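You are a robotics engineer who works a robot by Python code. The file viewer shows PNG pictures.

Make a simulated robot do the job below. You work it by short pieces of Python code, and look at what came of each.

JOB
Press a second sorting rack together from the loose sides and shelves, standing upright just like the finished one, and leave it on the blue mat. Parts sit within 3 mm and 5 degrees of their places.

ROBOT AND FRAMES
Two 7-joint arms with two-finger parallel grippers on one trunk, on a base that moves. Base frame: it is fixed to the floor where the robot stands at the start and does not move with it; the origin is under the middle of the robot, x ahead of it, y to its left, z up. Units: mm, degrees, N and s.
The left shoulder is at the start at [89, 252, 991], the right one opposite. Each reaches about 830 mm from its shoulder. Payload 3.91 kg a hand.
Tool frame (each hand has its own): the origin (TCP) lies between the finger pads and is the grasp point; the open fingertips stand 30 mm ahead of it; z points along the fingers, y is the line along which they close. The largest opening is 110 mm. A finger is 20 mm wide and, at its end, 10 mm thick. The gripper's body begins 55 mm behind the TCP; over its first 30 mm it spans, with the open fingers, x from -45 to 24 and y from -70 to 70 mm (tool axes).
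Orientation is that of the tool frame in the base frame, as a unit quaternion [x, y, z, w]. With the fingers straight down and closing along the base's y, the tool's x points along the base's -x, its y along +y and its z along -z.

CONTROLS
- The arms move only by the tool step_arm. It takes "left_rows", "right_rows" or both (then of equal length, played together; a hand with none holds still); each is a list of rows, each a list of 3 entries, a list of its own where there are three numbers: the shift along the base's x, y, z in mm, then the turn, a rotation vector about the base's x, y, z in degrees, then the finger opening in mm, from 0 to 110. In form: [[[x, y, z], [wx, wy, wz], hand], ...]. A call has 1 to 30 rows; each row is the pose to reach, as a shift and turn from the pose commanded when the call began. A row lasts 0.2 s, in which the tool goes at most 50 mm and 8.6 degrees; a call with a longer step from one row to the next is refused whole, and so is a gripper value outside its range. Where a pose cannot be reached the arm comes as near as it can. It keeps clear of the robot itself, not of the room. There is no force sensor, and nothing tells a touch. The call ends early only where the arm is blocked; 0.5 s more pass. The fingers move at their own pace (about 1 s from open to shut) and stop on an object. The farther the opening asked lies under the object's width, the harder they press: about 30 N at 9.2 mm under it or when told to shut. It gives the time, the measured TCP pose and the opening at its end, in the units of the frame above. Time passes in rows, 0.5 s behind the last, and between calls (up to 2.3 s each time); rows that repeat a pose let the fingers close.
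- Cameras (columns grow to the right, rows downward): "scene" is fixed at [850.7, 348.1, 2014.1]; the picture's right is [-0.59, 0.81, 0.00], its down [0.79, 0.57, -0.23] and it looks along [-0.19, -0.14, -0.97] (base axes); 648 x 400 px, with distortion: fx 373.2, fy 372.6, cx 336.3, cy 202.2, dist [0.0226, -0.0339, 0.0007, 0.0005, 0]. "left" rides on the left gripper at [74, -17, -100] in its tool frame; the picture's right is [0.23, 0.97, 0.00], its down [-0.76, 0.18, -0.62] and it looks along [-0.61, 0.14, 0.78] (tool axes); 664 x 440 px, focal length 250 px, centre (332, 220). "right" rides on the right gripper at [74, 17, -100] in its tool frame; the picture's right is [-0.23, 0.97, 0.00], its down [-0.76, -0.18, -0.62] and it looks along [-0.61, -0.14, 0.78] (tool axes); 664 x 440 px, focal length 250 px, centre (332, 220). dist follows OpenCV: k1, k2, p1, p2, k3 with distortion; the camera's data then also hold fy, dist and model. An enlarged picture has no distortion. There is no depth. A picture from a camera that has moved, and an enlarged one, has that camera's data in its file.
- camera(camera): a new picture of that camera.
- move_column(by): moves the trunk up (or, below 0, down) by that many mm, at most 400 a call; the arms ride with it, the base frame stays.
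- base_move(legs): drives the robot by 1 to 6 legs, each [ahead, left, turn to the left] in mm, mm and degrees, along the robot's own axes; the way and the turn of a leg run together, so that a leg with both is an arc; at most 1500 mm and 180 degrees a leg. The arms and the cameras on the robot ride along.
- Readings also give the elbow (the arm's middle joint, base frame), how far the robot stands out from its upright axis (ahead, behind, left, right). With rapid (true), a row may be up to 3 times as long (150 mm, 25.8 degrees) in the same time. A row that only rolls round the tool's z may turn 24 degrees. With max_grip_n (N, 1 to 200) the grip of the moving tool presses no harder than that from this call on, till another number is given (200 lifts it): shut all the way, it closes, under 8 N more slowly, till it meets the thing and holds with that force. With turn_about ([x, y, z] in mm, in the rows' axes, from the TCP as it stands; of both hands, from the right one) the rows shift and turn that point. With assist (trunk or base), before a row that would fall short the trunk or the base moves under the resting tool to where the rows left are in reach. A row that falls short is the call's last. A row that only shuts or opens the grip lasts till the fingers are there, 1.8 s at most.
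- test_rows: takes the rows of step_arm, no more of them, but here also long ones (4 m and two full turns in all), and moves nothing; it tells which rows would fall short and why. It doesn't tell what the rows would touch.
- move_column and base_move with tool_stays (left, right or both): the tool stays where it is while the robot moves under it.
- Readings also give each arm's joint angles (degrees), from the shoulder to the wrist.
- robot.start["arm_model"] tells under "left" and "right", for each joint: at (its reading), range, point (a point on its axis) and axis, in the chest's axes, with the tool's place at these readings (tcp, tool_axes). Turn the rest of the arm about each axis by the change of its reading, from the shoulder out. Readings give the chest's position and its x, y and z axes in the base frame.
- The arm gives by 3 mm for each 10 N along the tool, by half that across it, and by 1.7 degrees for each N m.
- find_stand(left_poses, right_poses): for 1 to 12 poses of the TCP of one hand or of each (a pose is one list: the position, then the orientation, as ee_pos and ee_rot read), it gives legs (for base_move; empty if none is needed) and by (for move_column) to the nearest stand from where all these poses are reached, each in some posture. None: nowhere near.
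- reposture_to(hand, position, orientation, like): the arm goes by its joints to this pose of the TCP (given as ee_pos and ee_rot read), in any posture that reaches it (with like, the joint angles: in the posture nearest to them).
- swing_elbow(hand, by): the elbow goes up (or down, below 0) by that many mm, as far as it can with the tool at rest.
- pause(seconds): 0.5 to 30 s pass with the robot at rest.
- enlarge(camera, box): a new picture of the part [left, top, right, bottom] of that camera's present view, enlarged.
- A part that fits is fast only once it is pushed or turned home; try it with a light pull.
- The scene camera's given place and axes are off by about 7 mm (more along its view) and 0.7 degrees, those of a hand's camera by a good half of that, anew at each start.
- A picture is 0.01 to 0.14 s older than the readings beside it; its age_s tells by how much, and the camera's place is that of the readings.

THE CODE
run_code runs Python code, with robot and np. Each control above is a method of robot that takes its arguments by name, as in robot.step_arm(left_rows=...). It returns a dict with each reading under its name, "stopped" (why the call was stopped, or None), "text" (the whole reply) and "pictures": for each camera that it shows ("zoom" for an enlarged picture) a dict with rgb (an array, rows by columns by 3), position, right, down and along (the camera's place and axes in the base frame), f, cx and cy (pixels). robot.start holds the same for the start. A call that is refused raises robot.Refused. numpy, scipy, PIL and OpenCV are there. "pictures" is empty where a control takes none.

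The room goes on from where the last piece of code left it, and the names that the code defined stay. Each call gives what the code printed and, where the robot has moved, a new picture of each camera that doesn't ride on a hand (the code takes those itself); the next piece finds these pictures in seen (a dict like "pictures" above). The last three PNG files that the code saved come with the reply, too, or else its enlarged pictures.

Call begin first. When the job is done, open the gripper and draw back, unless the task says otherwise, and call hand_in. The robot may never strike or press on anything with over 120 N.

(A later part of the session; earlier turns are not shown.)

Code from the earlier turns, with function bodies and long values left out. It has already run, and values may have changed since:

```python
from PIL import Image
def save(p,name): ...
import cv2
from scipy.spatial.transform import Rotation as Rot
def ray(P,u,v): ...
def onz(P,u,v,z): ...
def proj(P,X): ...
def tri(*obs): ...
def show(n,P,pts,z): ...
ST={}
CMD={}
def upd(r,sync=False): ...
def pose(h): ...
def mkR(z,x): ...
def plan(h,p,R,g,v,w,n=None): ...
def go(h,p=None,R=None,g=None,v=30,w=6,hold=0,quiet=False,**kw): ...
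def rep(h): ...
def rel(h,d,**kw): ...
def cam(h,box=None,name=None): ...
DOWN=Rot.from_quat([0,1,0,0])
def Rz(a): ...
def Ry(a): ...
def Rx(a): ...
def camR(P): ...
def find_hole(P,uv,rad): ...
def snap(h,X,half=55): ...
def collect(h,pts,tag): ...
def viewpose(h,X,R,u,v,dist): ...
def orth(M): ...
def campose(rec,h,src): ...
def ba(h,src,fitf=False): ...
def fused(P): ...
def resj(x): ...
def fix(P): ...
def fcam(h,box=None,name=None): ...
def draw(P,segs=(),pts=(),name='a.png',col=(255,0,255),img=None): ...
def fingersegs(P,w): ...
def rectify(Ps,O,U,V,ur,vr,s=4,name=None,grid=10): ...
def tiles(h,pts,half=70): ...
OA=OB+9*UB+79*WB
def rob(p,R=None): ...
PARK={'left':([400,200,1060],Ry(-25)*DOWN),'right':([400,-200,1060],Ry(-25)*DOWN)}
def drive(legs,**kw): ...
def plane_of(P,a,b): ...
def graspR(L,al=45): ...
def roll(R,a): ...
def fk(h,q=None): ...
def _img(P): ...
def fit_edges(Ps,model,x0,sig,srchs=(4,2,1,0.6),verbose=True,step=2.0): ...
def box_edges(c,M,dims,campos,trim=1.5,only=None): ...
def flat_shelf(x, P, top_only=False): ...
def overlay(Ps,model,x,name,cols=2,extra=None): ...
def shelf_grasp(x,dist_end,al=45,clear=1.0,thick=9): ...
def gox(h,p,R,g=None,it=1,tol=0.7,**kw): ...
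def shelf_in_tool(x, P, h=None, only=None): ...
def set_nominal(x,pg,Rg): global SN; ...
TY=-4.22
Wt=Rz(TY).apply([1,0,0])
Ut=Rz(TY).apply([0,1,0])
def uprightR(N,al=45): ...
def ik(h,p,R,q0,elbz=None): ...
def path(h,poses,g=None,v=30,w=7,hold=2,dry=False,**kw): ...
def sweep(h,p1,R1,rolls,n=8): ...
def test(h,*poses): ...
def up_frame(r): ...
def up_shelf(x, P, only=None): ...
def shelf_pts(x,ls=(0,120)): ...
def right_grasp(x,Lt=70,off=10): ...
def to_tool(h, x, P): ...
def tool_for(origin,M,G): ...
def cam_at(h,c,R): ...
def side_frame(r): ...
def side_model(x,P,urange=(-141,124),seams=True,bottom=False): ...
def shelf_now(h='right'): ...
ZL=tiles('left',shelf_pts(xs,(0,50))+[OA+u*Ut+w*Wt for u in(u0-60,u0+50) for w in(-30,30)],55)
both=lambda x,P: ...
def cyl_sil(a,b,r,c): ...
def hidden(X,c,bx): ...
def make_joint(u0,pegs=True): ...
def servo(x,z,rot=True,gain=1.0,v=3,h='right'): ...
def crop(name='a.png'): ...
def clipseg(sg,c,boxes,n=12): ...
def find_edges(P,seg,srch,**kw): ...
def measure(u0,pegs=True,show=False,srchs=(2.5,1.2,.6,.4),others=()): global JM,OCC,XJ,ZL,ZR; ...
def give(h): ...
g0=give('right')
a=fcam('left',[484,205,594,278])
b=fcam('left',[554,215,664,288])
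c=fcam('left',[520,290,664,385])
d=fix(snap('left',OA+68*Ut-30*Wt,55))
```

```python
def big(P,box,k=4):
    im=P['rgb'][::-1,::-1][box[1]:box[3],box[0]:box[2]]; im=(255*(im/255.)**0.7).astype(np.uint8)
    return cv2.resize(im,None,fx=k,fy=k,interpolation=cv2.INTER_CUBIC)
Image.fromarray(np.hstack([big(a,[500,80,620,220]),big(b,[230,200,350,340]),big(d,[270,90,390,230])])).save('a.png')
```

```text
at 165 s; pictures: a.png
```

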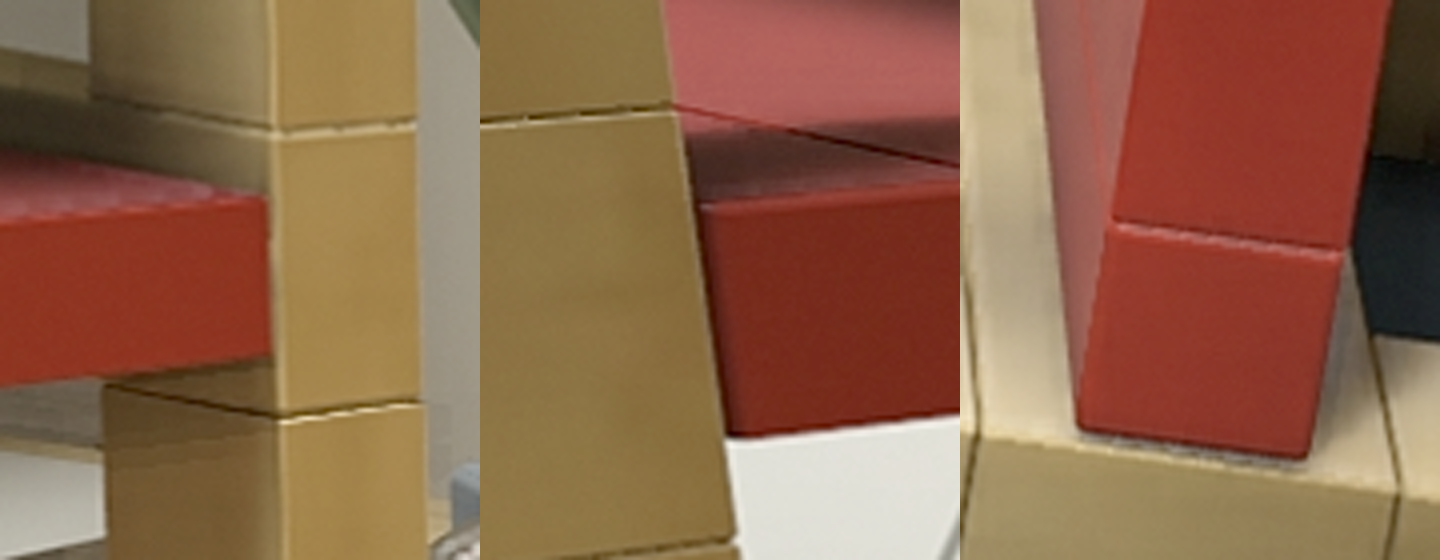

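```python
go('right',g=80,hold=5)
rel('right',-Ut*70+[0,0,30],v=12,hold=2)
Rv=Rz(TY)*DOWN
OA=OA+np.array([0.3,0.3,-0.3])
top=OA+68*Ut+[0,0,120]
path('left',[([520,-380,900],Rz(TY)*Ry(-20)*DOWN),(top+[-40,0,75],Rv),(top+[0,0,60],Rv)],g=0,v=20)
gox('left',top+[0,0,38],Rv,v=8)
Q=fcam('right',name='a.png'); P=fcam('left',name='b.png')
```

```text
right pos [ 640.8 -425.1  801.1] err [-0.6 -1.1  1.3] rerr [-0.09, -0.17, -0.02] w 80.1 q [126.1, 18.8, -101.9, 82.5, -60.8, 39.2, 140.3]
right pos [ 634.3 -493.5  830.4] err [-2.   0.3  0.6] rerr [-0.09, -0.17, -0.02] w 80.1 q [128.3, 29.8, -100.0, 89.7, -58.6, 43.7, 137.1]
left pos [ 640.2 -414.   911.9] err [-1.4  1.6  0.2] rerr [0.0, 0.0, 0.09] w 0.4 q [131.4, 17.2, -83.6, 78.5, -85.7, 99.2, -119.8]
left at [ 641.4 -415.5  890. ] miss [-0.2  0.1  0.3] cmd err [-1.2  1.1  0.5] rerr [-0.12, -0.11, 0.09] w 0.4
at 172 s; pictures: scene, a.png, b.png
```

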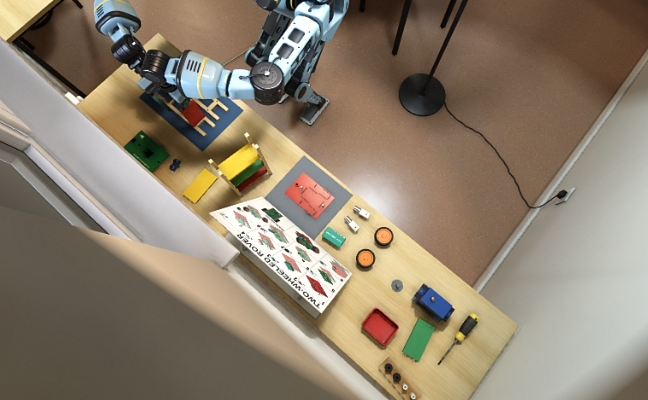

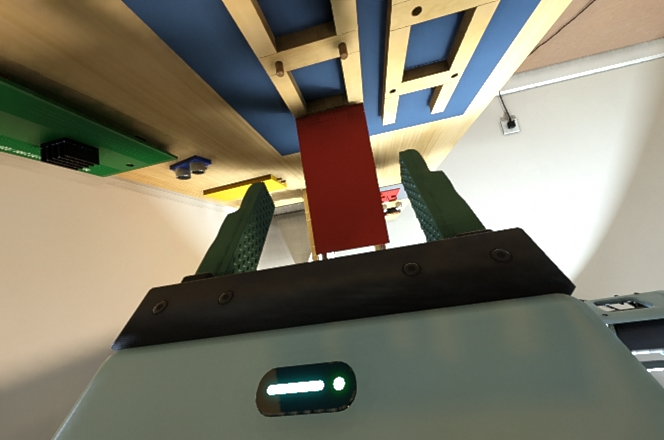

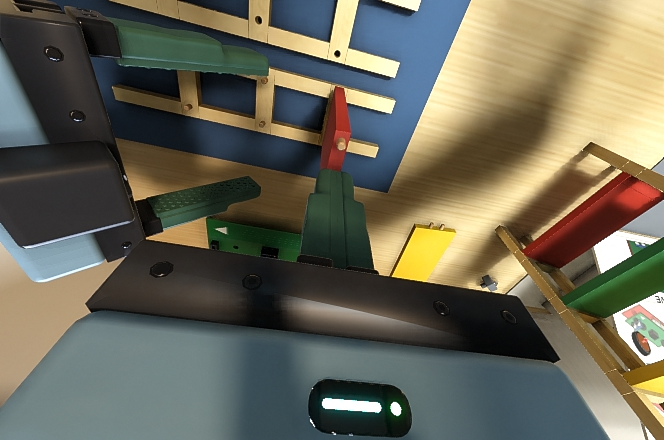

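```python
def joint_pic(h,X): return fix(snap(h,X,55))
O=OA+68*Ut; ims=[joint_pic('right',O+[0,0,3])]
rel('left',[0,0,-8],v=2,hold=2)
for d in(7,6,4,3):
    if not rel('left',[0,0,-d],v=2,hold=4): break
    print(ST['chest position']); ims.append(joint_pic('right',O+[0,0,3]))
rel('left',[0,0,30],v=6,hold=2); ims.append(joint_pic('right',O+[0,0,3]))
Image.fromarray(np.vstack([np.hstack([i['rgb'][::-1,::-1] for i in ims[k:k+2]]) for k in (0,len(ims)-2)])).save('a.png')
```

```text
left pos [ 642.5 -416.6  881.2] err [-0.1  0.  -0.3] rerr [-0.12, -0.11, 0.09] w 0.4 q [128.8, 17.4, -84.8, 79.3, -87.8, 96.7, -119.5]
left pos [ 642.4 -416.8  881.2] err [-0.2 -0.2  6.7] rerr [-0.24, -0.22, -0.02] w 0.4 q [128.7, 17.3, -84.7, 79.2, -87.9, 96.6, -119.6]
[126.9, -460.1, 1022.8]
left pos [ 641.8 -416.7  881.5] err [-0.8 -0.1 13. ] rerr [-0.13, -0.45, 0.09] w 0.4 q [128.6, 17.3, -84.7, 79.2, -88.1, 96.5, -119.6]
[126.2, -461.4, 1022.8]
left pos [ 641.8 -416.8  881.5] err [-0.8 -0.2 17. ] rerr [-0.24, -0.34, 0.09] w 0.4 q [128.6, 17.3, -84.6, 79.2, -88.1, 96.5, -119.6]
[125.9, -461.4, 1022.8]
left pos [ 641.7 -416.9  881.4] err [-0.9 -0.3 19.9] rerr [-0.25, -0.45, 0.09] w 0.4 q [128.5, 17.3, -84.6, 79.2, -88.2, 96.4, -119.6]
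[126.8, -461.5, 1022.3]
left pos [ 641.2 -417.1  890.9] err [-1.4 -0.5 -0.6] rerr [-0.12, -0.11, 0.09] w 0.4 q [129.4, 17.1, -84.1, 78.9, -87.3, 97.7, -119.6]
at 181 s; pictures: scene, a.png
```

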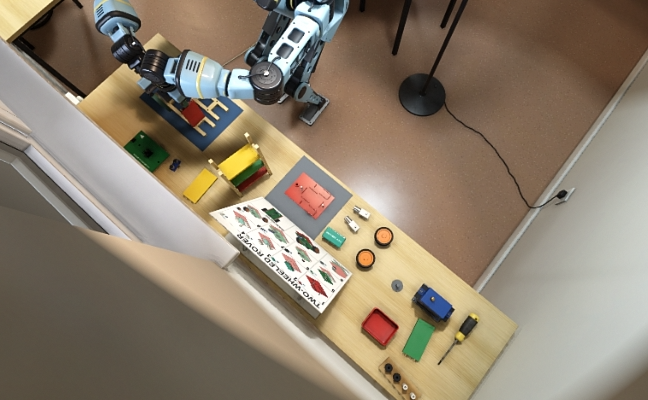

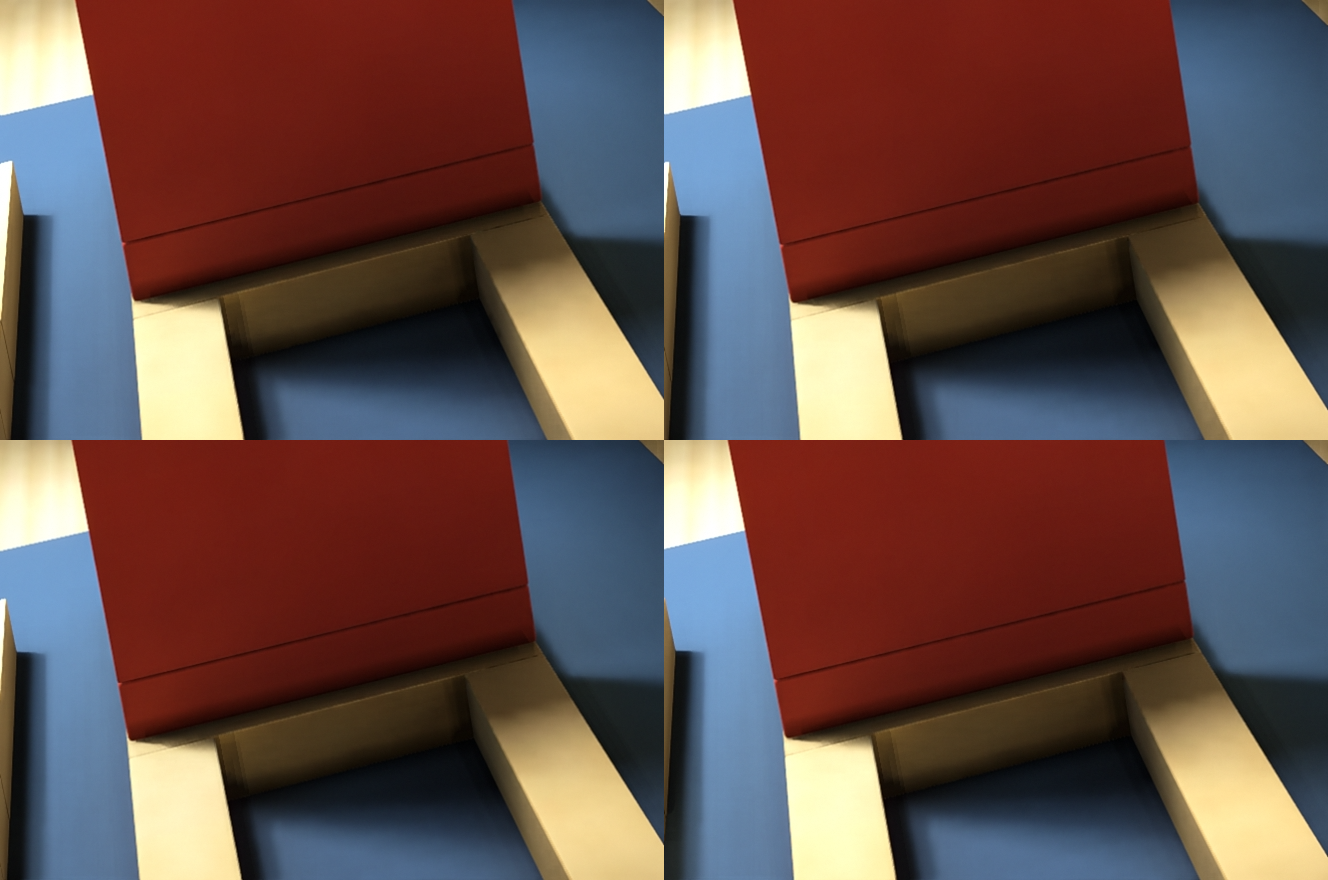

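```python
go('left',g=24,hold=4,quiet=True)
rel('left',[0,0.8,-30],v=6,hold=2)
go('left',g=0,hold=7)
a=joint_pic('right',O+[0,0,3])
rel('left',[0,0,4],v=1,hold=3)
b=joint_pic('right',O+[0,0,3])
Image.fromarray(np.hstack([i['rgb'][::-1,::-1] for i in (a,b)])).save('a.png')
```

```text
left pos [ 640.8 -414.9  860.1] err [-1.8  0.9 -1.4] rerr [-0.12, -0.11, 0.09] w 24.0 q [126.8, 17.9, -85.4, 80.4, -89.4, 95.2, -119.2]
left pos [ 640.9 -415.   860.1] err [-1.7  0.8 -1.4] rerr [-0.12, -0.11, 0.09] w 8.0 q [126.8, 17.9, -85.4, 80.4, -89.4, 95.2, -119.2]
left pos [ 642.3 -415.9  864.6] err [-0.3 -0.1 -0.9] rerr [-0.11, 0.0, 0.09] w 8.0 q [127.1, 17.7, -85.2, 79.9, -89.1, 95.6, -119.5]
at 188 s; pictures: scene, a.png
```

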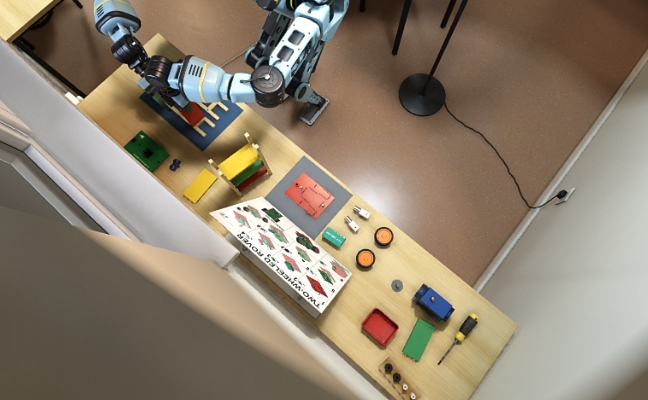

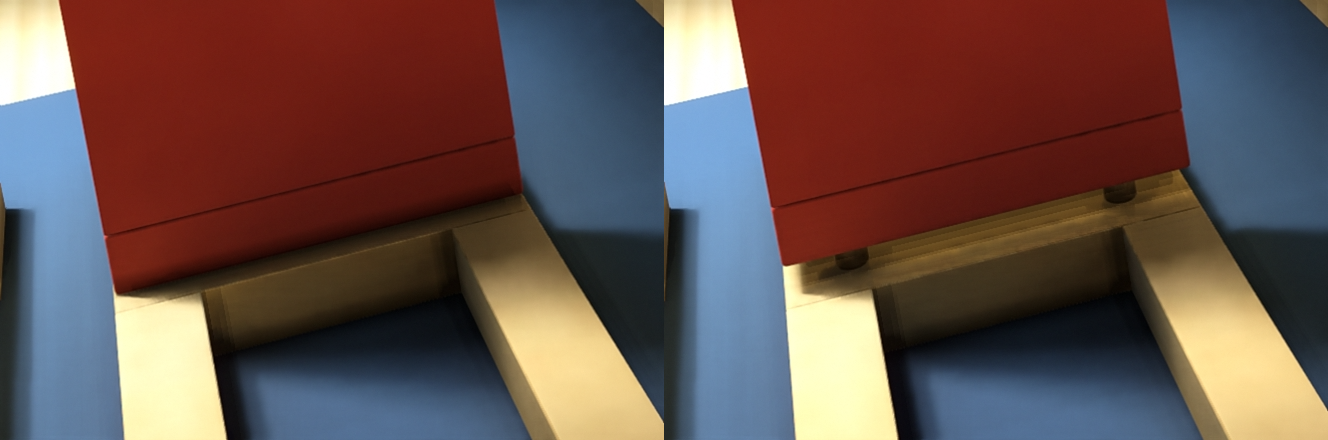

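```python
rel('right',-Ut*60+[0,0,40],v=20,quiet=True)
rel('left',[0,0,25],v=5,quiet=True)
Rt=Rot.from_rotvec(-55*Wt,degrees=True)*Rv
pt=np.array([590,-420,905.])
test('left',([600,-420,930],Rv),(pt,Rt))
path('left',[([600,-420,930],Rv),(pt,Rt)],v=15,w=5)
print(ST['left_elbow'],fk('left')[0][4:])
X=pt+Rt.apply([0,0,109.5]); print(X)
Q=fcam('right',name='a.png'); Z=fix(snap('right',X,70)); save(Z,'b.png')
```

```text
every row is in reach
left pos [ 590.5 -420.2  904. ] err [ 0.5 -0.2 -1. ] rerr [-0.33, 0.1, -0.09] w 8.0 q [103.6, 39.9, -60.5, 102.3, -70.7, 62.6, -128.7]
[421.5, -29.4, 925.2] [[ 498.   -94.5  948.3]
 [ 601.8 -263.9 1012.5]
 [ 598.5 -309.1  981.3]
 [ 590.3 -419.8  904.4]]
[ 583.4 -509.5  842.2]
at 194 s; pictures: scene, a.png, b.png
```

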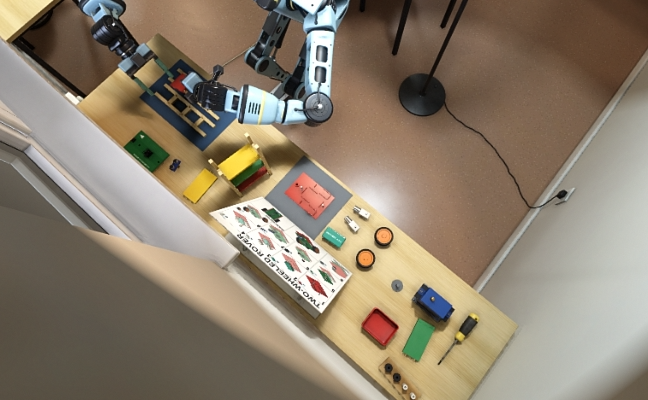

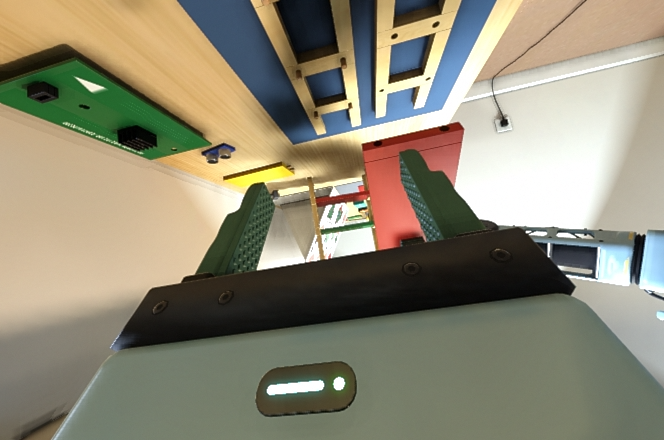

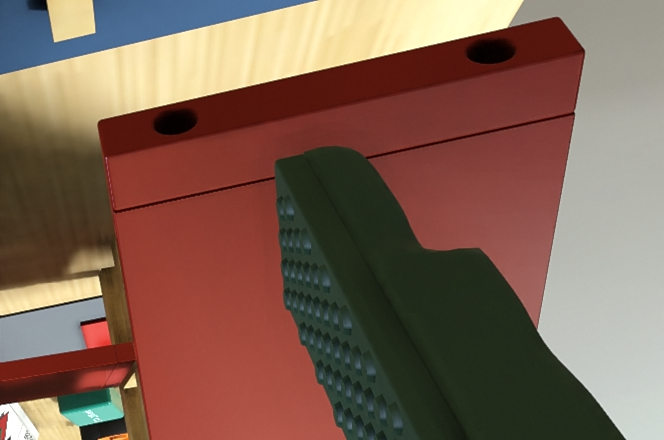

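```python
go('left',[620,-410,910],Rv,v=15,w=5,quiet=True)
Rf=roll(Rv,180)
path('left',[([620,-410,910],roll(Rv,-90)),([620,-410,910],Rf)],w=8)
gox('left',top+[0,0,9+22],Rf,v=12)
go('right',[634,-493.5,825],v=15,hold=2)
HOLD='left'
p,R=pose('left'); GT=(np.array([0,0,129.0]),R.inv().as_matrix()@up_frame([0,0,0]))
def shelf_now():
    p,R=pose(HOLD); M=R.as_matrix()@GT[1]
    return np.r_[p+R.apply(GT[0]),Rot.from_matrix(M@up_frame([0,0,0]).T).as_rotvec(degrees=True)]
print(shelf_now())
XJ=None
x=measure(68,show=True); save(ZL[0],'c.png')
```

```text
left pos [ 620.3 -409.   910.9] err [0.3 1.  0.9] rerr [-0.11, 0.12, -0.02] w 8.0 q [132.5, 20.1, -87.3, 85.1, -83.0, 96.0, 63.9]
left at [ 640.7 -416.   881. ] miss [-0.9 -0.4 -1.7] cmd err [-1.3 -0.2 -1.8] rerr [-0.11, 0.0, -0.14] w 8.0
right pos [ 632.5 -493.3  825.1] err [-1.5  0.2  0.1] rerr [-0.09, -0.17, -0.02] w 80.1 q [124.8, 29.3, -100.2, 88.7, -59.9, 42.4, 135.9]
[ 641.9 -416.6  753.8   -0.     0.    -0. ]
shelf rel rung W,U,Z [-0.1, 0.64, 21.13] rot [-0.29, 0.0, 0.4] | camR [1.0, -0.2, 0.2, 0.0, -0.1, -0.4] camL [0.2, -0.9, -0.0, 0.2, -0.1, -0.4] | off [-0.5, 1.6, -1.0, -0.3, 0.0, 0.4]
at 207 s; pictures: scene, a.png, b.png, c.png
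```

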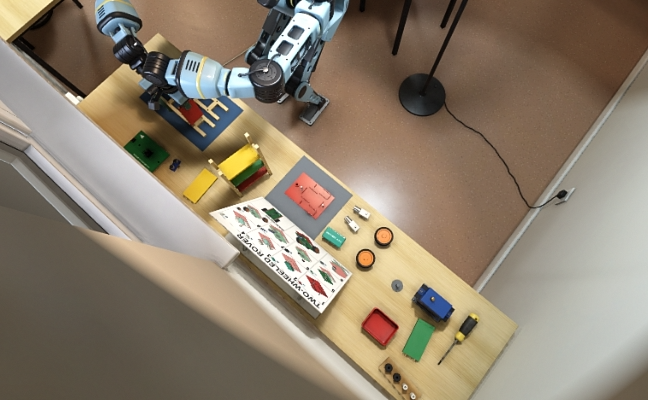

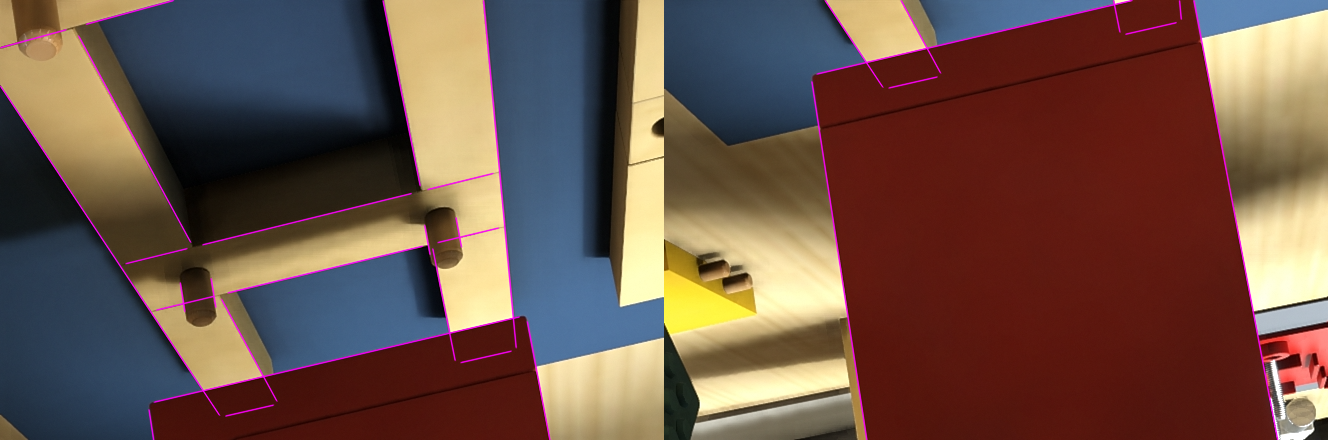

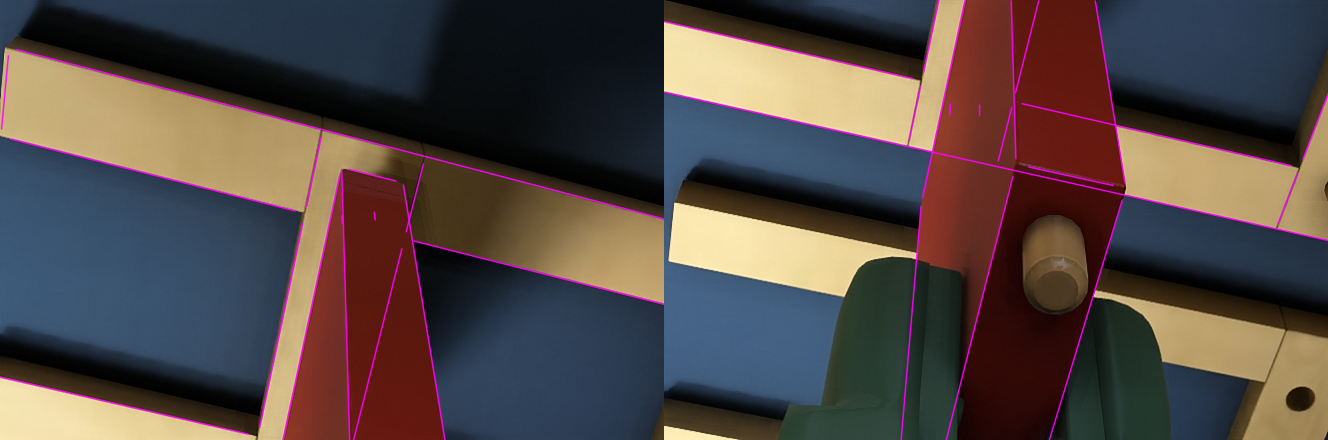

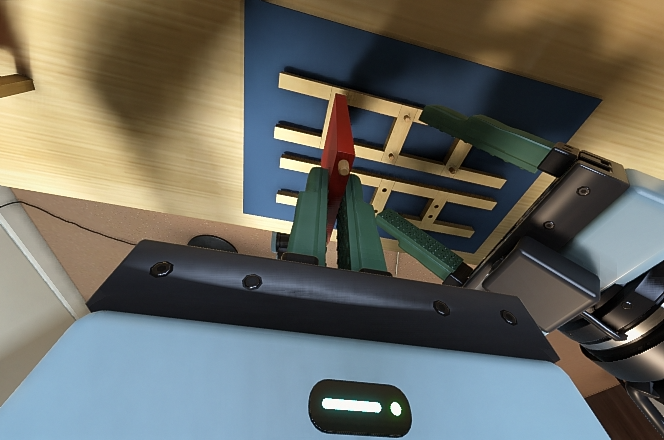

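```python
def insert(u0,x,h,others=()):
    servo(x,10.5,h=h,v=4); x=measure(u0,others=others)
    for i in range(5):
        if np.abs(x[:2]).max()<0.5: break
        servo(x,10.0,rot=False,gain=0.6,h=h); x=measure(u0,others=others)
    else: print('not centred'); return x,False
    zc=CMD[h][0][2]-x[2]
    for i in range(8):
        servo(x,x[2]-1.6,rot=False,gain=0.5 if x[2]>6.5 else 0,v=1,h=h); x=measure(u0,pegs=False,srchs=(2,1,.5),others=others)
        over=zc-CMD[h][0][2]+x[2]; print('   over',round(over,1))
        if over>2.5 or x[2]<0.7: break
    return x,x[2]<0.7
x,ok=insert(68,x,'left')
if ok:
    rel('left',[0,0,-12],v=2,hold=5); x=measure(68,pegs=False,srchs=(2,1,.5))
    rel('left',[0,0,12],v=3,hold=2); a=joint_pic('right',O+[0,0,3])
    rel('left',[0,0,4.5],v=1,hold=3); b=joint_pic('right',O+[0,0,3])
    Image.fromarray(np.hstack([i['rgb'][::-1,::-1] for i in (a,b)])).save('a.png')
```

```text
left pos [ 640.5 -417.1  870.4] err [-1.4  0.  -1.8] rerr [-0.07, -0.1, -0.08] w 8.0 q [129.0, 17.5, -89.3, 79.7, -86.5, 92.9, 60.2]
shelf rel rung W,U,Z [-0.53, -0.83, 9.55] rot [0.09, -0.1, 0.1] | camR [1.1, 0.2, 0.1, 0.0, -0.2, -0.4] camL [-0.2, 0.1, -0.5, 0.1, -0.1, -0.4] | off [0.2, 0.3, -0.2, -0.3, 0.0, 0.4]
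left pos [ 641.5 -416.   872.1] err [-0.8  0.7 -0.5] rerr [-0.07, -0.1, -0.08] w 8.0 q [129.1, 17.5, -89.2, 79.5, -86.5, 93.0, 60.0]
shelf rel rung W,U,Z [0.2, 0.06, 10.68] rot [0.06, -0.17, 0.13] | camR [1.2, 0.1, 0.0, 0.0, -0.1, -0.4] camL [0.1, 0.3, -0.1, 0.1, -0.0, -0.4] | off [0.0, -0.0, -0.8, -0.3, -0.1, 0.5]
left pos [ 642.2 -415.9  870.4] err [ 0.   0.8 -0.6] rerr [-0.07, -0.1, -0.08] w 8.0 q [129.0, 17.5, -89.3, 79.6, -86.5, 92.9, 60.1]
shelf rel rung W,U,Z [0.16, 0.09, 9.49] rot [0.04, -0.12, 0.1] | camR [1.1, 0.1, 0.0, 0.0, -0.1, -0.4] camL [0.8, 0.3, -0.7, 0.2, -0.1, -0.4] | off [-0.7, -0.1, -0.3, -0.3, -0.0, 0.4]
   over 0.4
left pos [ 641.7 -416.7  868.6] err [-0.4  0.  -0.8] rerr [-0.07, -0.1, -0.08] w 8.0 q [128.9, 17.5, -89.3, 79.6, -86.6, 92.8, 60.1]
shelf rel rung W,U,Z [0.16, 0.11, 8.34] rot [0.03, -0.11, 0.1] | camR [1.1, 0.1, 0.0, 0.0, -0.2, -0.4] camL [0.4, -0.0, -0.9, 0.2, -0.1, -0.5] | off [-0.3, 0.7, 0.4, -0.3, -0.0, 0.4]
   over 0.9
left pos [ 642.2 -416.6  866.4] err [ 0.2  0.2 -1.4] rerr [-0.07, -0.1, -0.08] w 8.0 q [128.7, 17.5, -89.4, 79.6, -86.8, 92.6, 60.1]
shelf rel rung W,U,Z [0.19, 0.11, 6.09] rot [0.04, -0.08, 0.1] | camR [1.1, 0.1, -0.0, 0.0, -0.2, -0.4] camL [0.7, -0.3, -0.7, 0.1, -0.1, -0.5] | off [-0.7, 0.6, 0.3, -0.3, 0.0, 0.4]
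   over 0.2
left pos [ 640.7 -415.4  865.9] err [-1.3  1.4 -0.3] rerr [-0.18, -0.09, -0.08] w 8.0 q [128.5, 17.8, -89.4, 80.0, -86.9, 92.4, 60.2]
shelf rel rung W,U,Z [-0.22, 0.35, 4.53] rot [-0.1, -0.02, 0.04] | camR [1.0, 0.4, -0.1, -0.0, -0.3, -0.3] camL [-0.3, 0.6, -0.0, 0.2, -0.2, -0.4] | off [0.4, -0.0, -0.7, -0.3, 0.1, 0.4]
   over 0.2
left pos [ 641.7 -415.1  862.9] err [-0.3  1.7 -1.7] rerr [-0.07, -0.1, -0.08] w 8.0 q [128.4, 17.6, -89.6, 79.8, -87.0, 92.3, 60.1]
shelf rel rung W,U,Z [0.26, 0.11, 2.85] rot [-0.03, 0.0, 0.06] | camR [1.0, 0.4, -0.1, -0.0, -0.3, -0.3] camL [0.3, 1.4, -1.0, 0.2, -0.3, -0.4] | off [-0.0, -0.9, 0.6, -0.4, 0.1, 0.4]
   over 0.2
left pos [ 640.9 -417.2  862.7] err [-1.1 -0.4 -0.3] rerr [-0.07, -0.1, -0.08] w 8.0 q [128.3, 17.6, -89.6, 79.8, -87.1, 92.2, 60.1]
shelf rel rung W,U,Z [0.17, 0.09, 1.42] rot [0.03, -0.15, 0.05] | camR [1.0, 0.4, 0.1, 0.2, -0.1, -0.3] camL [-0.5, -0.3, -0.3, 0.2, -0.1, -0.4] | off [0.5, 1.3, -0.6, -0.3, -0.0, 0.4]
   over 0.3
left pos [ 641.6 -416.   860.9] err [-0.4  0.8 -0.5] rerr [-0.07, -0.1, -0.08] w 8.0 q [128.2, 17.6, -89.6, 79.8, -87.2, 92.1, 60.1]
shelf rel rung W,U,Z [0.23, 0.07, 0.14] rot [0.07, -0.16, 0.05] | camR [1.0, 0.5, 0.1, 0.2, -0.1, -0.3] camL [0.1, 0.4, -0.8, 0.1, -0.1, -0.4] | off [-0.0, -0.0, -0.1, -0.3, -0.1, 0.4]
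   over 0.7
left pos [ 641.5 -416.2  861.4] err [-0.5  0.6 12. ] rerr [0.03, -0.45, 0.04] w 8.0 q [128.1, 17.4, -89.6, 79.5, -87.5, 92.0, 60.1]
shelf rel rung W,U,Z [0.21, -0.05, 0.06] rot [0.46, 0.05, 0.06] | camR [1.6, 1.0, 0.2, 0.2, -0.2, -0.3] camL [0.3, 1.0, 0.1, 0.1, -0.2, -0.3] | off [-0.7, -0.2, -0.7, -0.0, 0.5, 0.3]
left pos [ 640.5 -416.   861.3] err [-1.5  0.8 -0.1] rerr [-0.07, -0.1, -0.08] w 8.0 q [128.1, 17.7, -89.5, 80.0, -87.3, 92.1, 60.2]
left pos [ 641.1 -415.7  864.7] err [-0.9  1.1 -1.2] rerr [-0.07, -0.1, -0.08] w 8.0 q [128.4, 17.6, -89.3, 79.7, -87.0, 92.5, 60.1]
at 221 s; pictures: scene, a.png
```

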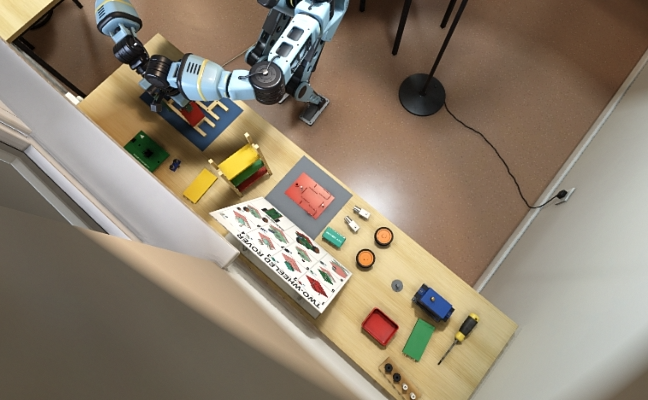

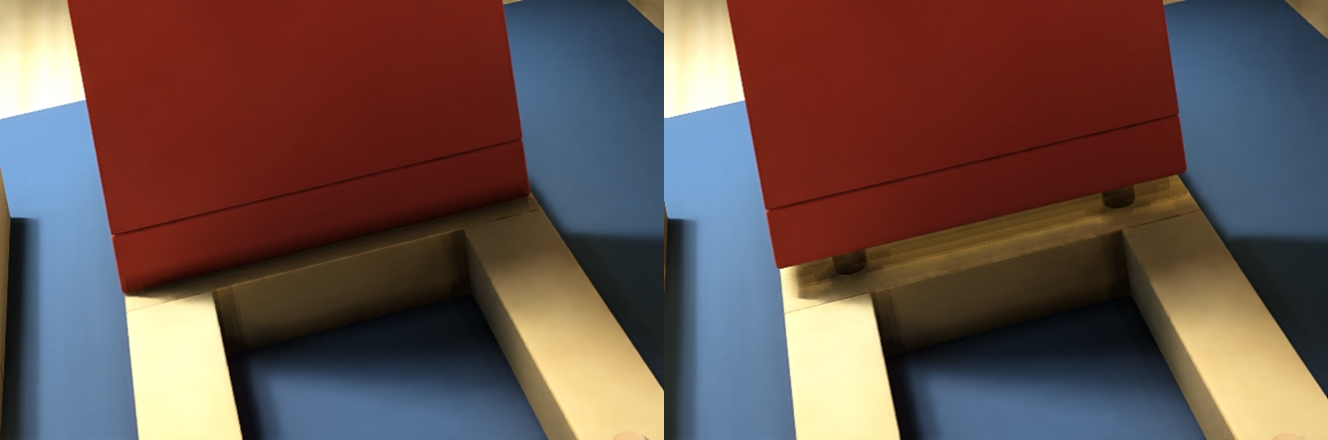

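```python
rel('left',[0,0,-7],v=1.5,hold=3); rel('left',[0,0,2],hold=1,quiet=True)
go('left',g=30,hold=4,quiet=True)
x=measure(68,pegs=False,srchs=(2,1,.5))
rel('left',[0,0,60],v=10,quiet=True)
go('right',[560,-640,930],v=25)
go('left',[520,-360,1000],g=110,v=25)
pl=sweep('left',*rob(*PARK['left']),1,n=8); r=path('left',pl,dry=True)
if 'every row' in r['text']: path('left',pl,w=8)
Rr=rob([0,0,0],graspR([-1,0,0]))[1]
pr=sweep('right',rob([420,-220,1040]),Rr,-1,n=8); r=path('right',pr,dry=True)
if 'every row' in r['text']: path('right',pr,w=8,g=110)
print(ST['stands out'])
```

```text
left pos [ 641.5 -415.5  860.9] err [-0.5  1.3  2. ] rerr [-0.08, -0.44, 0.04] w 8.0 q [128.0, 17.8, -89.5, 80.1, -87.4, 92.1, 60.3]
shelf rel rung W,U,Z [-0.48, 0.11, -2.1] rot [-0.17, -0.02, -0.08] | camR [-0.4, 1.0, 0.5, 0.1, 0.0, -0.2] camL [-0.5, 0.7, -0.8, 0.2, -0.4, -0.1] | off [-0.8, -0.1, -0.8, -0.5, 0.3, 0.1]
right pos [ 557.8 -639.4  929. ] err [-2.2  0.6 -1. ] rerr [-0.01, -0.25, -0.05] w 80.1 q [134.7, 57.3, -94.9, 109.0, -53.7, 56.5, 134.6]
left pos [ 519.3 -359.1  998.9] err [-0.7  0.9 -1.1] rerr [-0.07, -0.1, 0.04] w 109.6 q [144.5, 32.3, -83.6, 107.2, -68.9, 100.9, 75.7]
roll 177.6
every row is in reach
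left pos [ 463.6 -274.9 1059.7] err [-1.   1.1 -0.3] rerr [0.02, -0.07, 0.08] w 109.6 q [146.1, 49.3, -66.5, 131.4, -77.5, 107.1, -96.3]
roll -111.6
every row is in reach
right pos [ 468.6 -697.2 1041.3] err [ 0.9 -0.7  1.3] rerr [0.01, 0.08, 0.19] w 110.3 q [151.6, 59.1, -77.9, 144.0, -98.2, 95.2, 83.4]
[447.0, 318.0, 560.0, 590.0]
at 239 s; pictures: scene, 740_zoom.png, 741_zoom.png, 742_zoom.png
```

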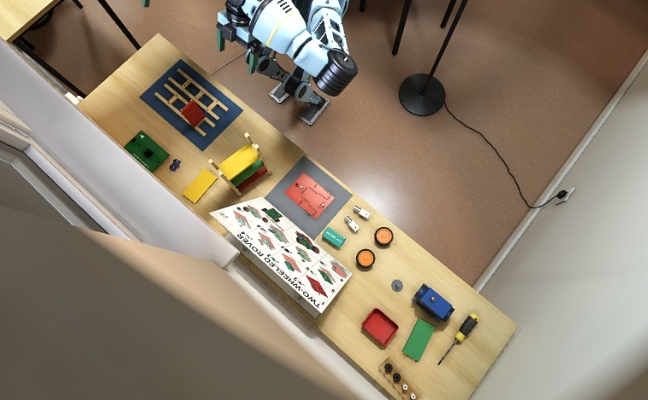

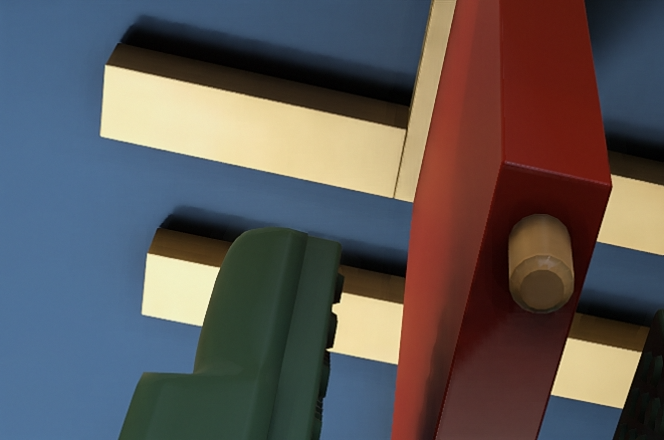

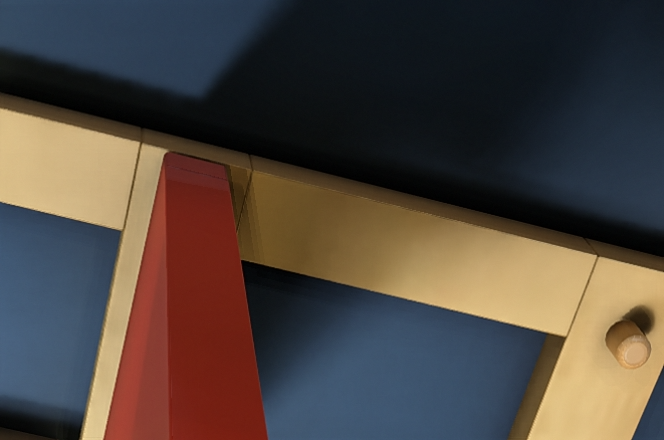

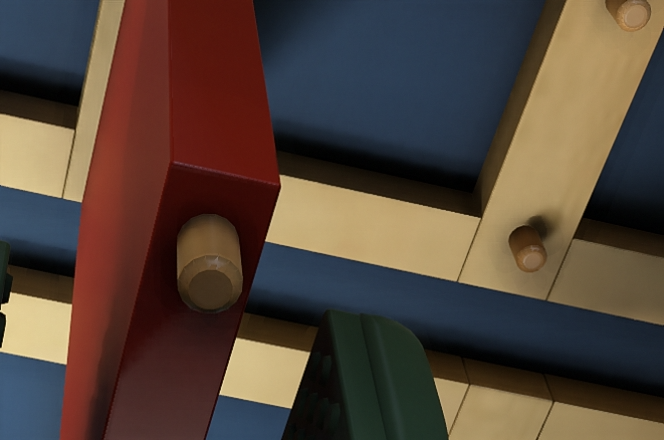

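```python
drive([[45,0,-1.5],[0,735,0]])
x_,y_,hd=ST['robot x, y, heading']
drive([[205-x_,0,0]])
Rg=Rz(7)*DOWN
test('left',([780,620,960],Rg),([815,666,750],Rg))
go('left',[790,640,950],Rz(7)*Ry(-5)*DOWN,v=25,hold=2)
P=fcam('left',name='a.png')
Ta=tiles('left',[[x,y,725] for x in(735,880) for y in(620,710)],60)
xg=fit_edges(Ta[1:],lambda x,P:flat_shelf(x,P,True),[806,666,728,7,120,60,9],[5,5,1,3,.01,.01,.01],srchs=(5,2,1,.6))
overlay(Ta[1:],flat_shelf,xg,'b.png'); print(ST['stands out'],ST['robot x, y, heading'])
```

```text
None {'robot x, y, heading': [154.6, 277.8, -3.6], 'stands out': [447.0, 318.0, 560.0, 590.0], 'left_ee_pos': [560.6, 452.9, 1060.4], 'right_ee_pos': [555.9, 30.8, 1041.7], 'left_elbow': [482.5, 742.6, 1121.2], 'right_elbow': [374.2, -259.6, 1115.7]}
None {'robot x, y, heading': [203.7, 274.5, -3.3], 'stands out': [448.0, 318.0, 560.0, 590.0], 'left_ee_pos': [611.8, 449.6, 1060.0], 'right_ee_pos': [608.3, 27.4, 1039.6], 'left_elbow': [532.3, 739.6, 1121.8], 'right_elbow': [426.4, -263.1, 1113.4]}
every row is in reach
left pos [789.1 636.9 949.1] err [-0.9 -3.1 -0.9] rerr [0.04, 0.06, -0.11] w 109.6 q [128.4, 58.5, -74.7, 89.0, -91.6, 104.8, -139.5]
fit [806.92, 666.27, 731.92, 6.32, 120.0, 59.72, 9.0] sd [0.03, 0.02, 0.09, 0.02, 0.01, 0.03, 0.01] n 387 inl 0.95 med 0.012
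[604.0, 318.0, 592.0, 590.0] [204.0, 274.5, -3.3]
at 251 s; pictures: scene, a.png, b.png
```

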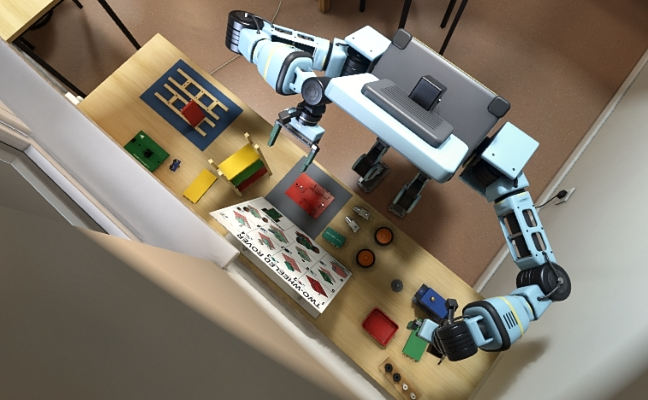

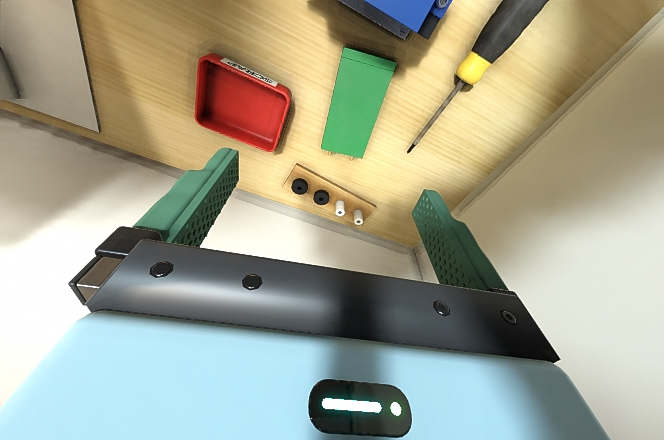

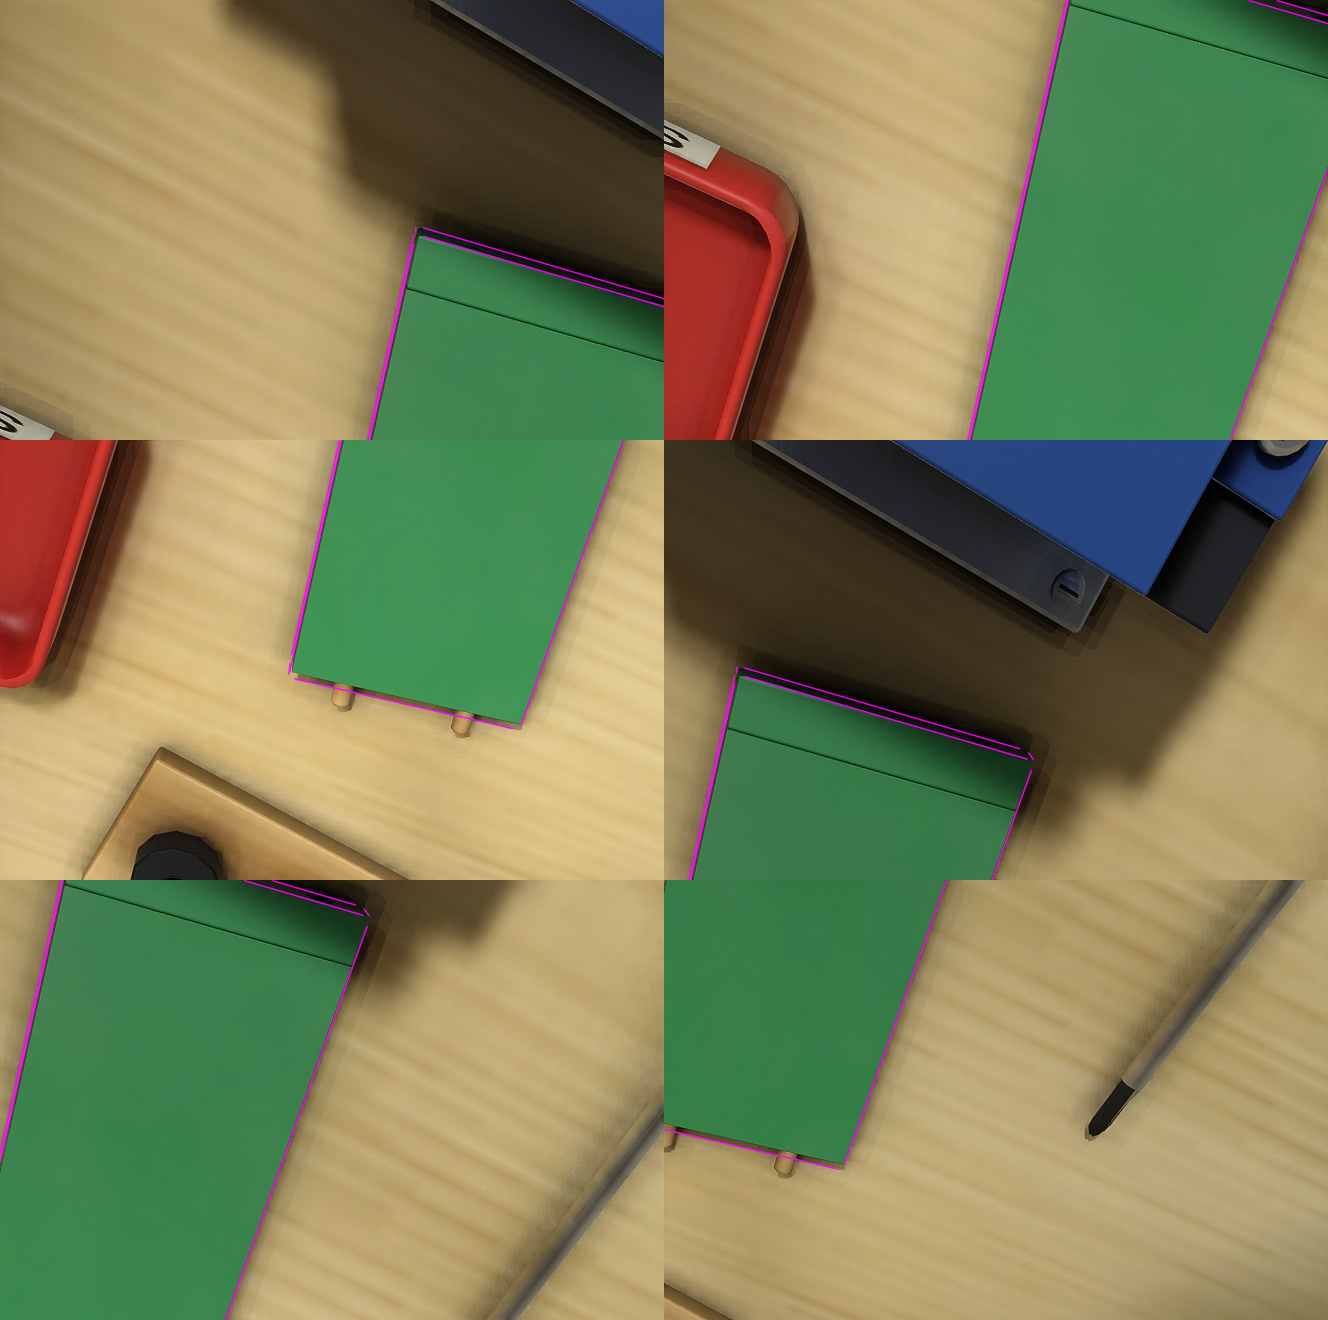

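```python
top_only=lambda x,P:flat_shelf(x,P,True)
xg=fit_edges(Ta[1:],top_only,[807,666.5,728,6.3,120,60,9],[5,5,.5,3,.01,.01,.01],srchs=(1,.6))
def vgrasp(x,off):
    L=Rz(x[3]).apply([1,0,0]); return np.array([x[0],x[1],x[2]-9+1.0+30])+off*L, Rz(x[3])*DOWN
pg,Rg=vgrasp(xg,20)
gox('left',pg+[0,0,45],Rg,g=76,v=20); print(ST['stands out'])
Ta=tiles('left',[[x,y,725] for x in(760,875) for y in(630,700)],80)
xg=fit_edges(Ta[1:],top_only,xg,[5,5,2,3,.01,.01,.01],srchs=(2,1,.6))
draw(Ta[0],[s for s in flat_shelf(xg,Ta[0]) if s is not None],name='a.png');
```

```text
fit [807.48, 666.97, 727.53, 6.33, 120.0, 60.55, 9.0] sd [0.03, 0.02, 0.09, 0.02, 0.01, 0.03, 0.01] n 389 inl 0.95 med 0.015
left at [827.6 671.  795.8] miss [0.2 1.8 1.3] cmd err [-1.2 -0.3 -1.1] rerr [-0.11, -0.01, 0.21] w 75.5
[646.0, 318.0, 574.0, 590.0]
fit [807.22, 668.66, 728.5, 6.43, 120.0, 60.01, 9.0] sd [0.02, 0.01, 0.05, 0.02, 0.01, 0.03, 0.01] n 305 inl 1.0 med 0.011
at 254 s; pictures: scene, a.png
```

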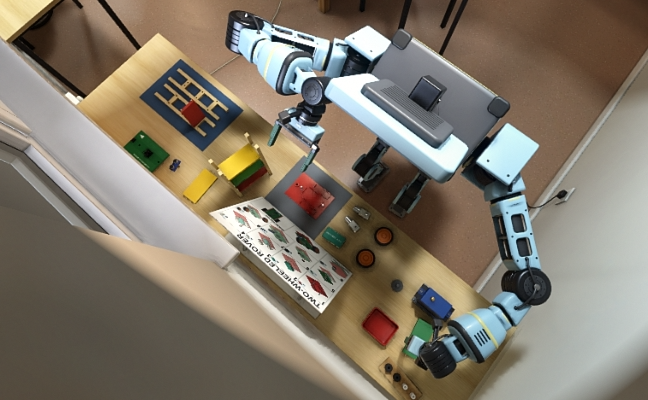

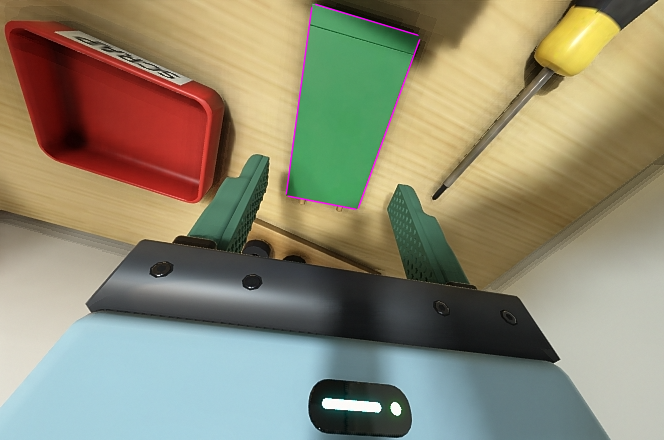

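```python
pg,Rg=vgrasp(xg,20)
gox('left',pg+[0,0,0.5],Rg,v=8)
go('left',g=40,hold=7)
pgm=pose('left')
rel('left',[0,0,40],v=10,hold=2)
P=fcam('left',name='a.png')
if 56<ST['left_gripper_width']<61:
    rel('left',[0,0,150],v=25,quiet=True)
    go('left',*rob([400,200,1040],Ry(-15)*DOWN),v=25)
    P=fcam('left',name='b.png'); print(ST['stands out'])
```

```text
left at [827.6 672.  750.6] miss [ 0.5  1.1 -0.4] cmd err [-0.1  0.2  0.2] rerr [-0.11, -0.01, 0.11] w 75.5
left pos [827.7 672.  750.6] err [-0.   0.2  0.2] rerr [-0.11, -0.01, 0.11] w 59.1 q [111.8, 54.1, -83.0, 72.6, -95.9, 84.3, -151.6]
left pos [825.9 671.4 789.1] err [-1.8 -0.4 -1.3] rerr [-0.11, -0.01, 0.11] w 59.1 q [115.3, 54.9, -81.6, 74.3, -95.2, 89.1, -150.9]
left pos [ 614.7  451.3 1041.3] err [-0.1  0.2  1.3] rerr [-0.05, 0.17, 0.17] w 59.1 q [148.2, 49.7, -73.5, 126.7, -71.3, 104.9, -99.3]
[447.0, 318.0, 558.0, 590.0]
at 264 s; pictures: scene, a.png, b.png
```

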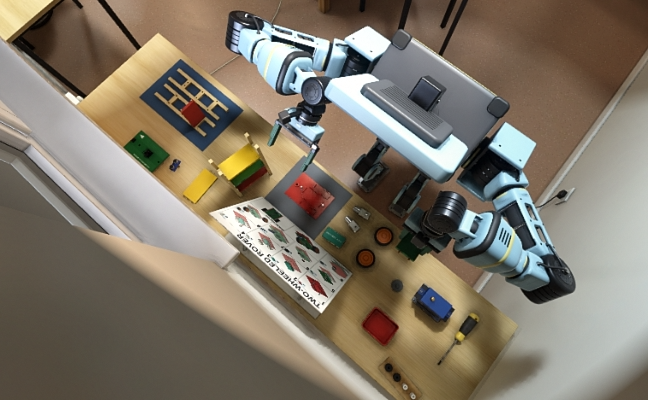

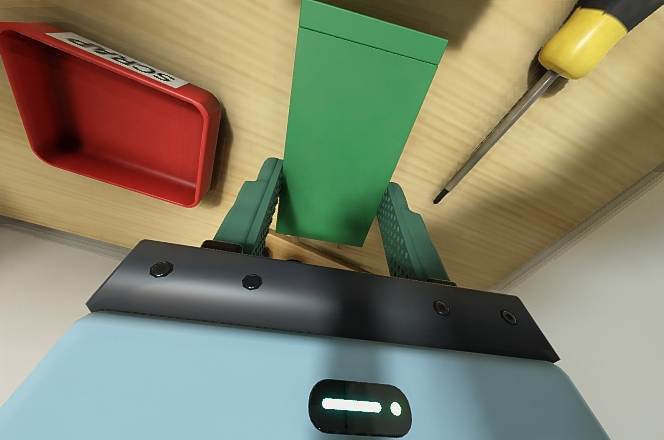

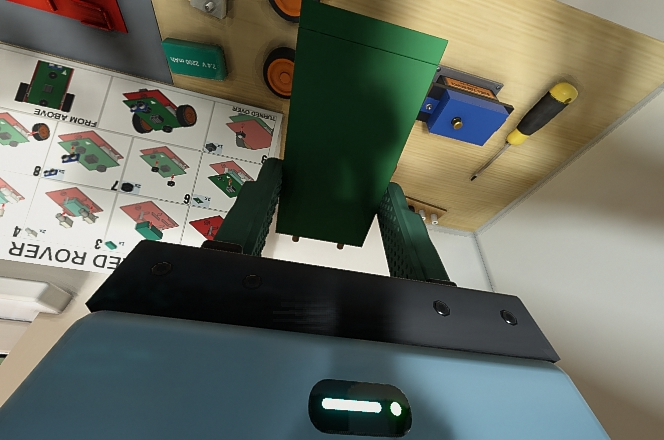

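```python
drive([[-70,0,0],[0,-740,0]])
x_,y_,hd=ST['robot x, y, heading']
drive([[60-x_,0,-4.2-hd]])
xst=np.array([578,-252,728.5,210,120,60,9.])
ps,Rs=vgrasp(xst,20); print(ps)
pl=sweep('left',ps+[-20,-20,200],Rs,-1,n=10)
path('left',pl+[(ps+[0,0,60],Rs),(ps,Rs)],dry=True)
pg,Rg=shelf_grasp(xst,50); print(pg)
test('right',([500,-450,950],Rg),(pg+[0,0,80],Rg),(pg,Rg));
```

```text
None {'robot x, y, heading': [91.2, -462.4, -3.1], 'stands out': [447.0, 319.0, 558.0, 591.0], 'left_ee_pos': [501.0, -282.1, 1040.9], 'right_ee_pos': [495.9, -707.3, 1042.0], 'left_elbow': [415.9, 5.6, 1118.8], 'right_elbow': [315.9, -997.9, 1111.6]}
None {'robot x, y, heading': [59.0, -460.9, -4.2], 'stands out': [447.0, 318.0, 559.0, 590.0], 'left_ee_pos': [475.9, -286.3, 1039.2], 'right_ee_pos': [461.9, -711.6, 1040.9], 'left_elbow': [391.7, 5.8, 1120.5], 'right_elbow': [278.2, -1000.4, 1113.4]}
[ 560.7 -262.   750.5]
roll -213.8
every row is in reach
[ 557.1 -264.1  748.8]
every row is in reach
at 273 s; pictures: scene
```

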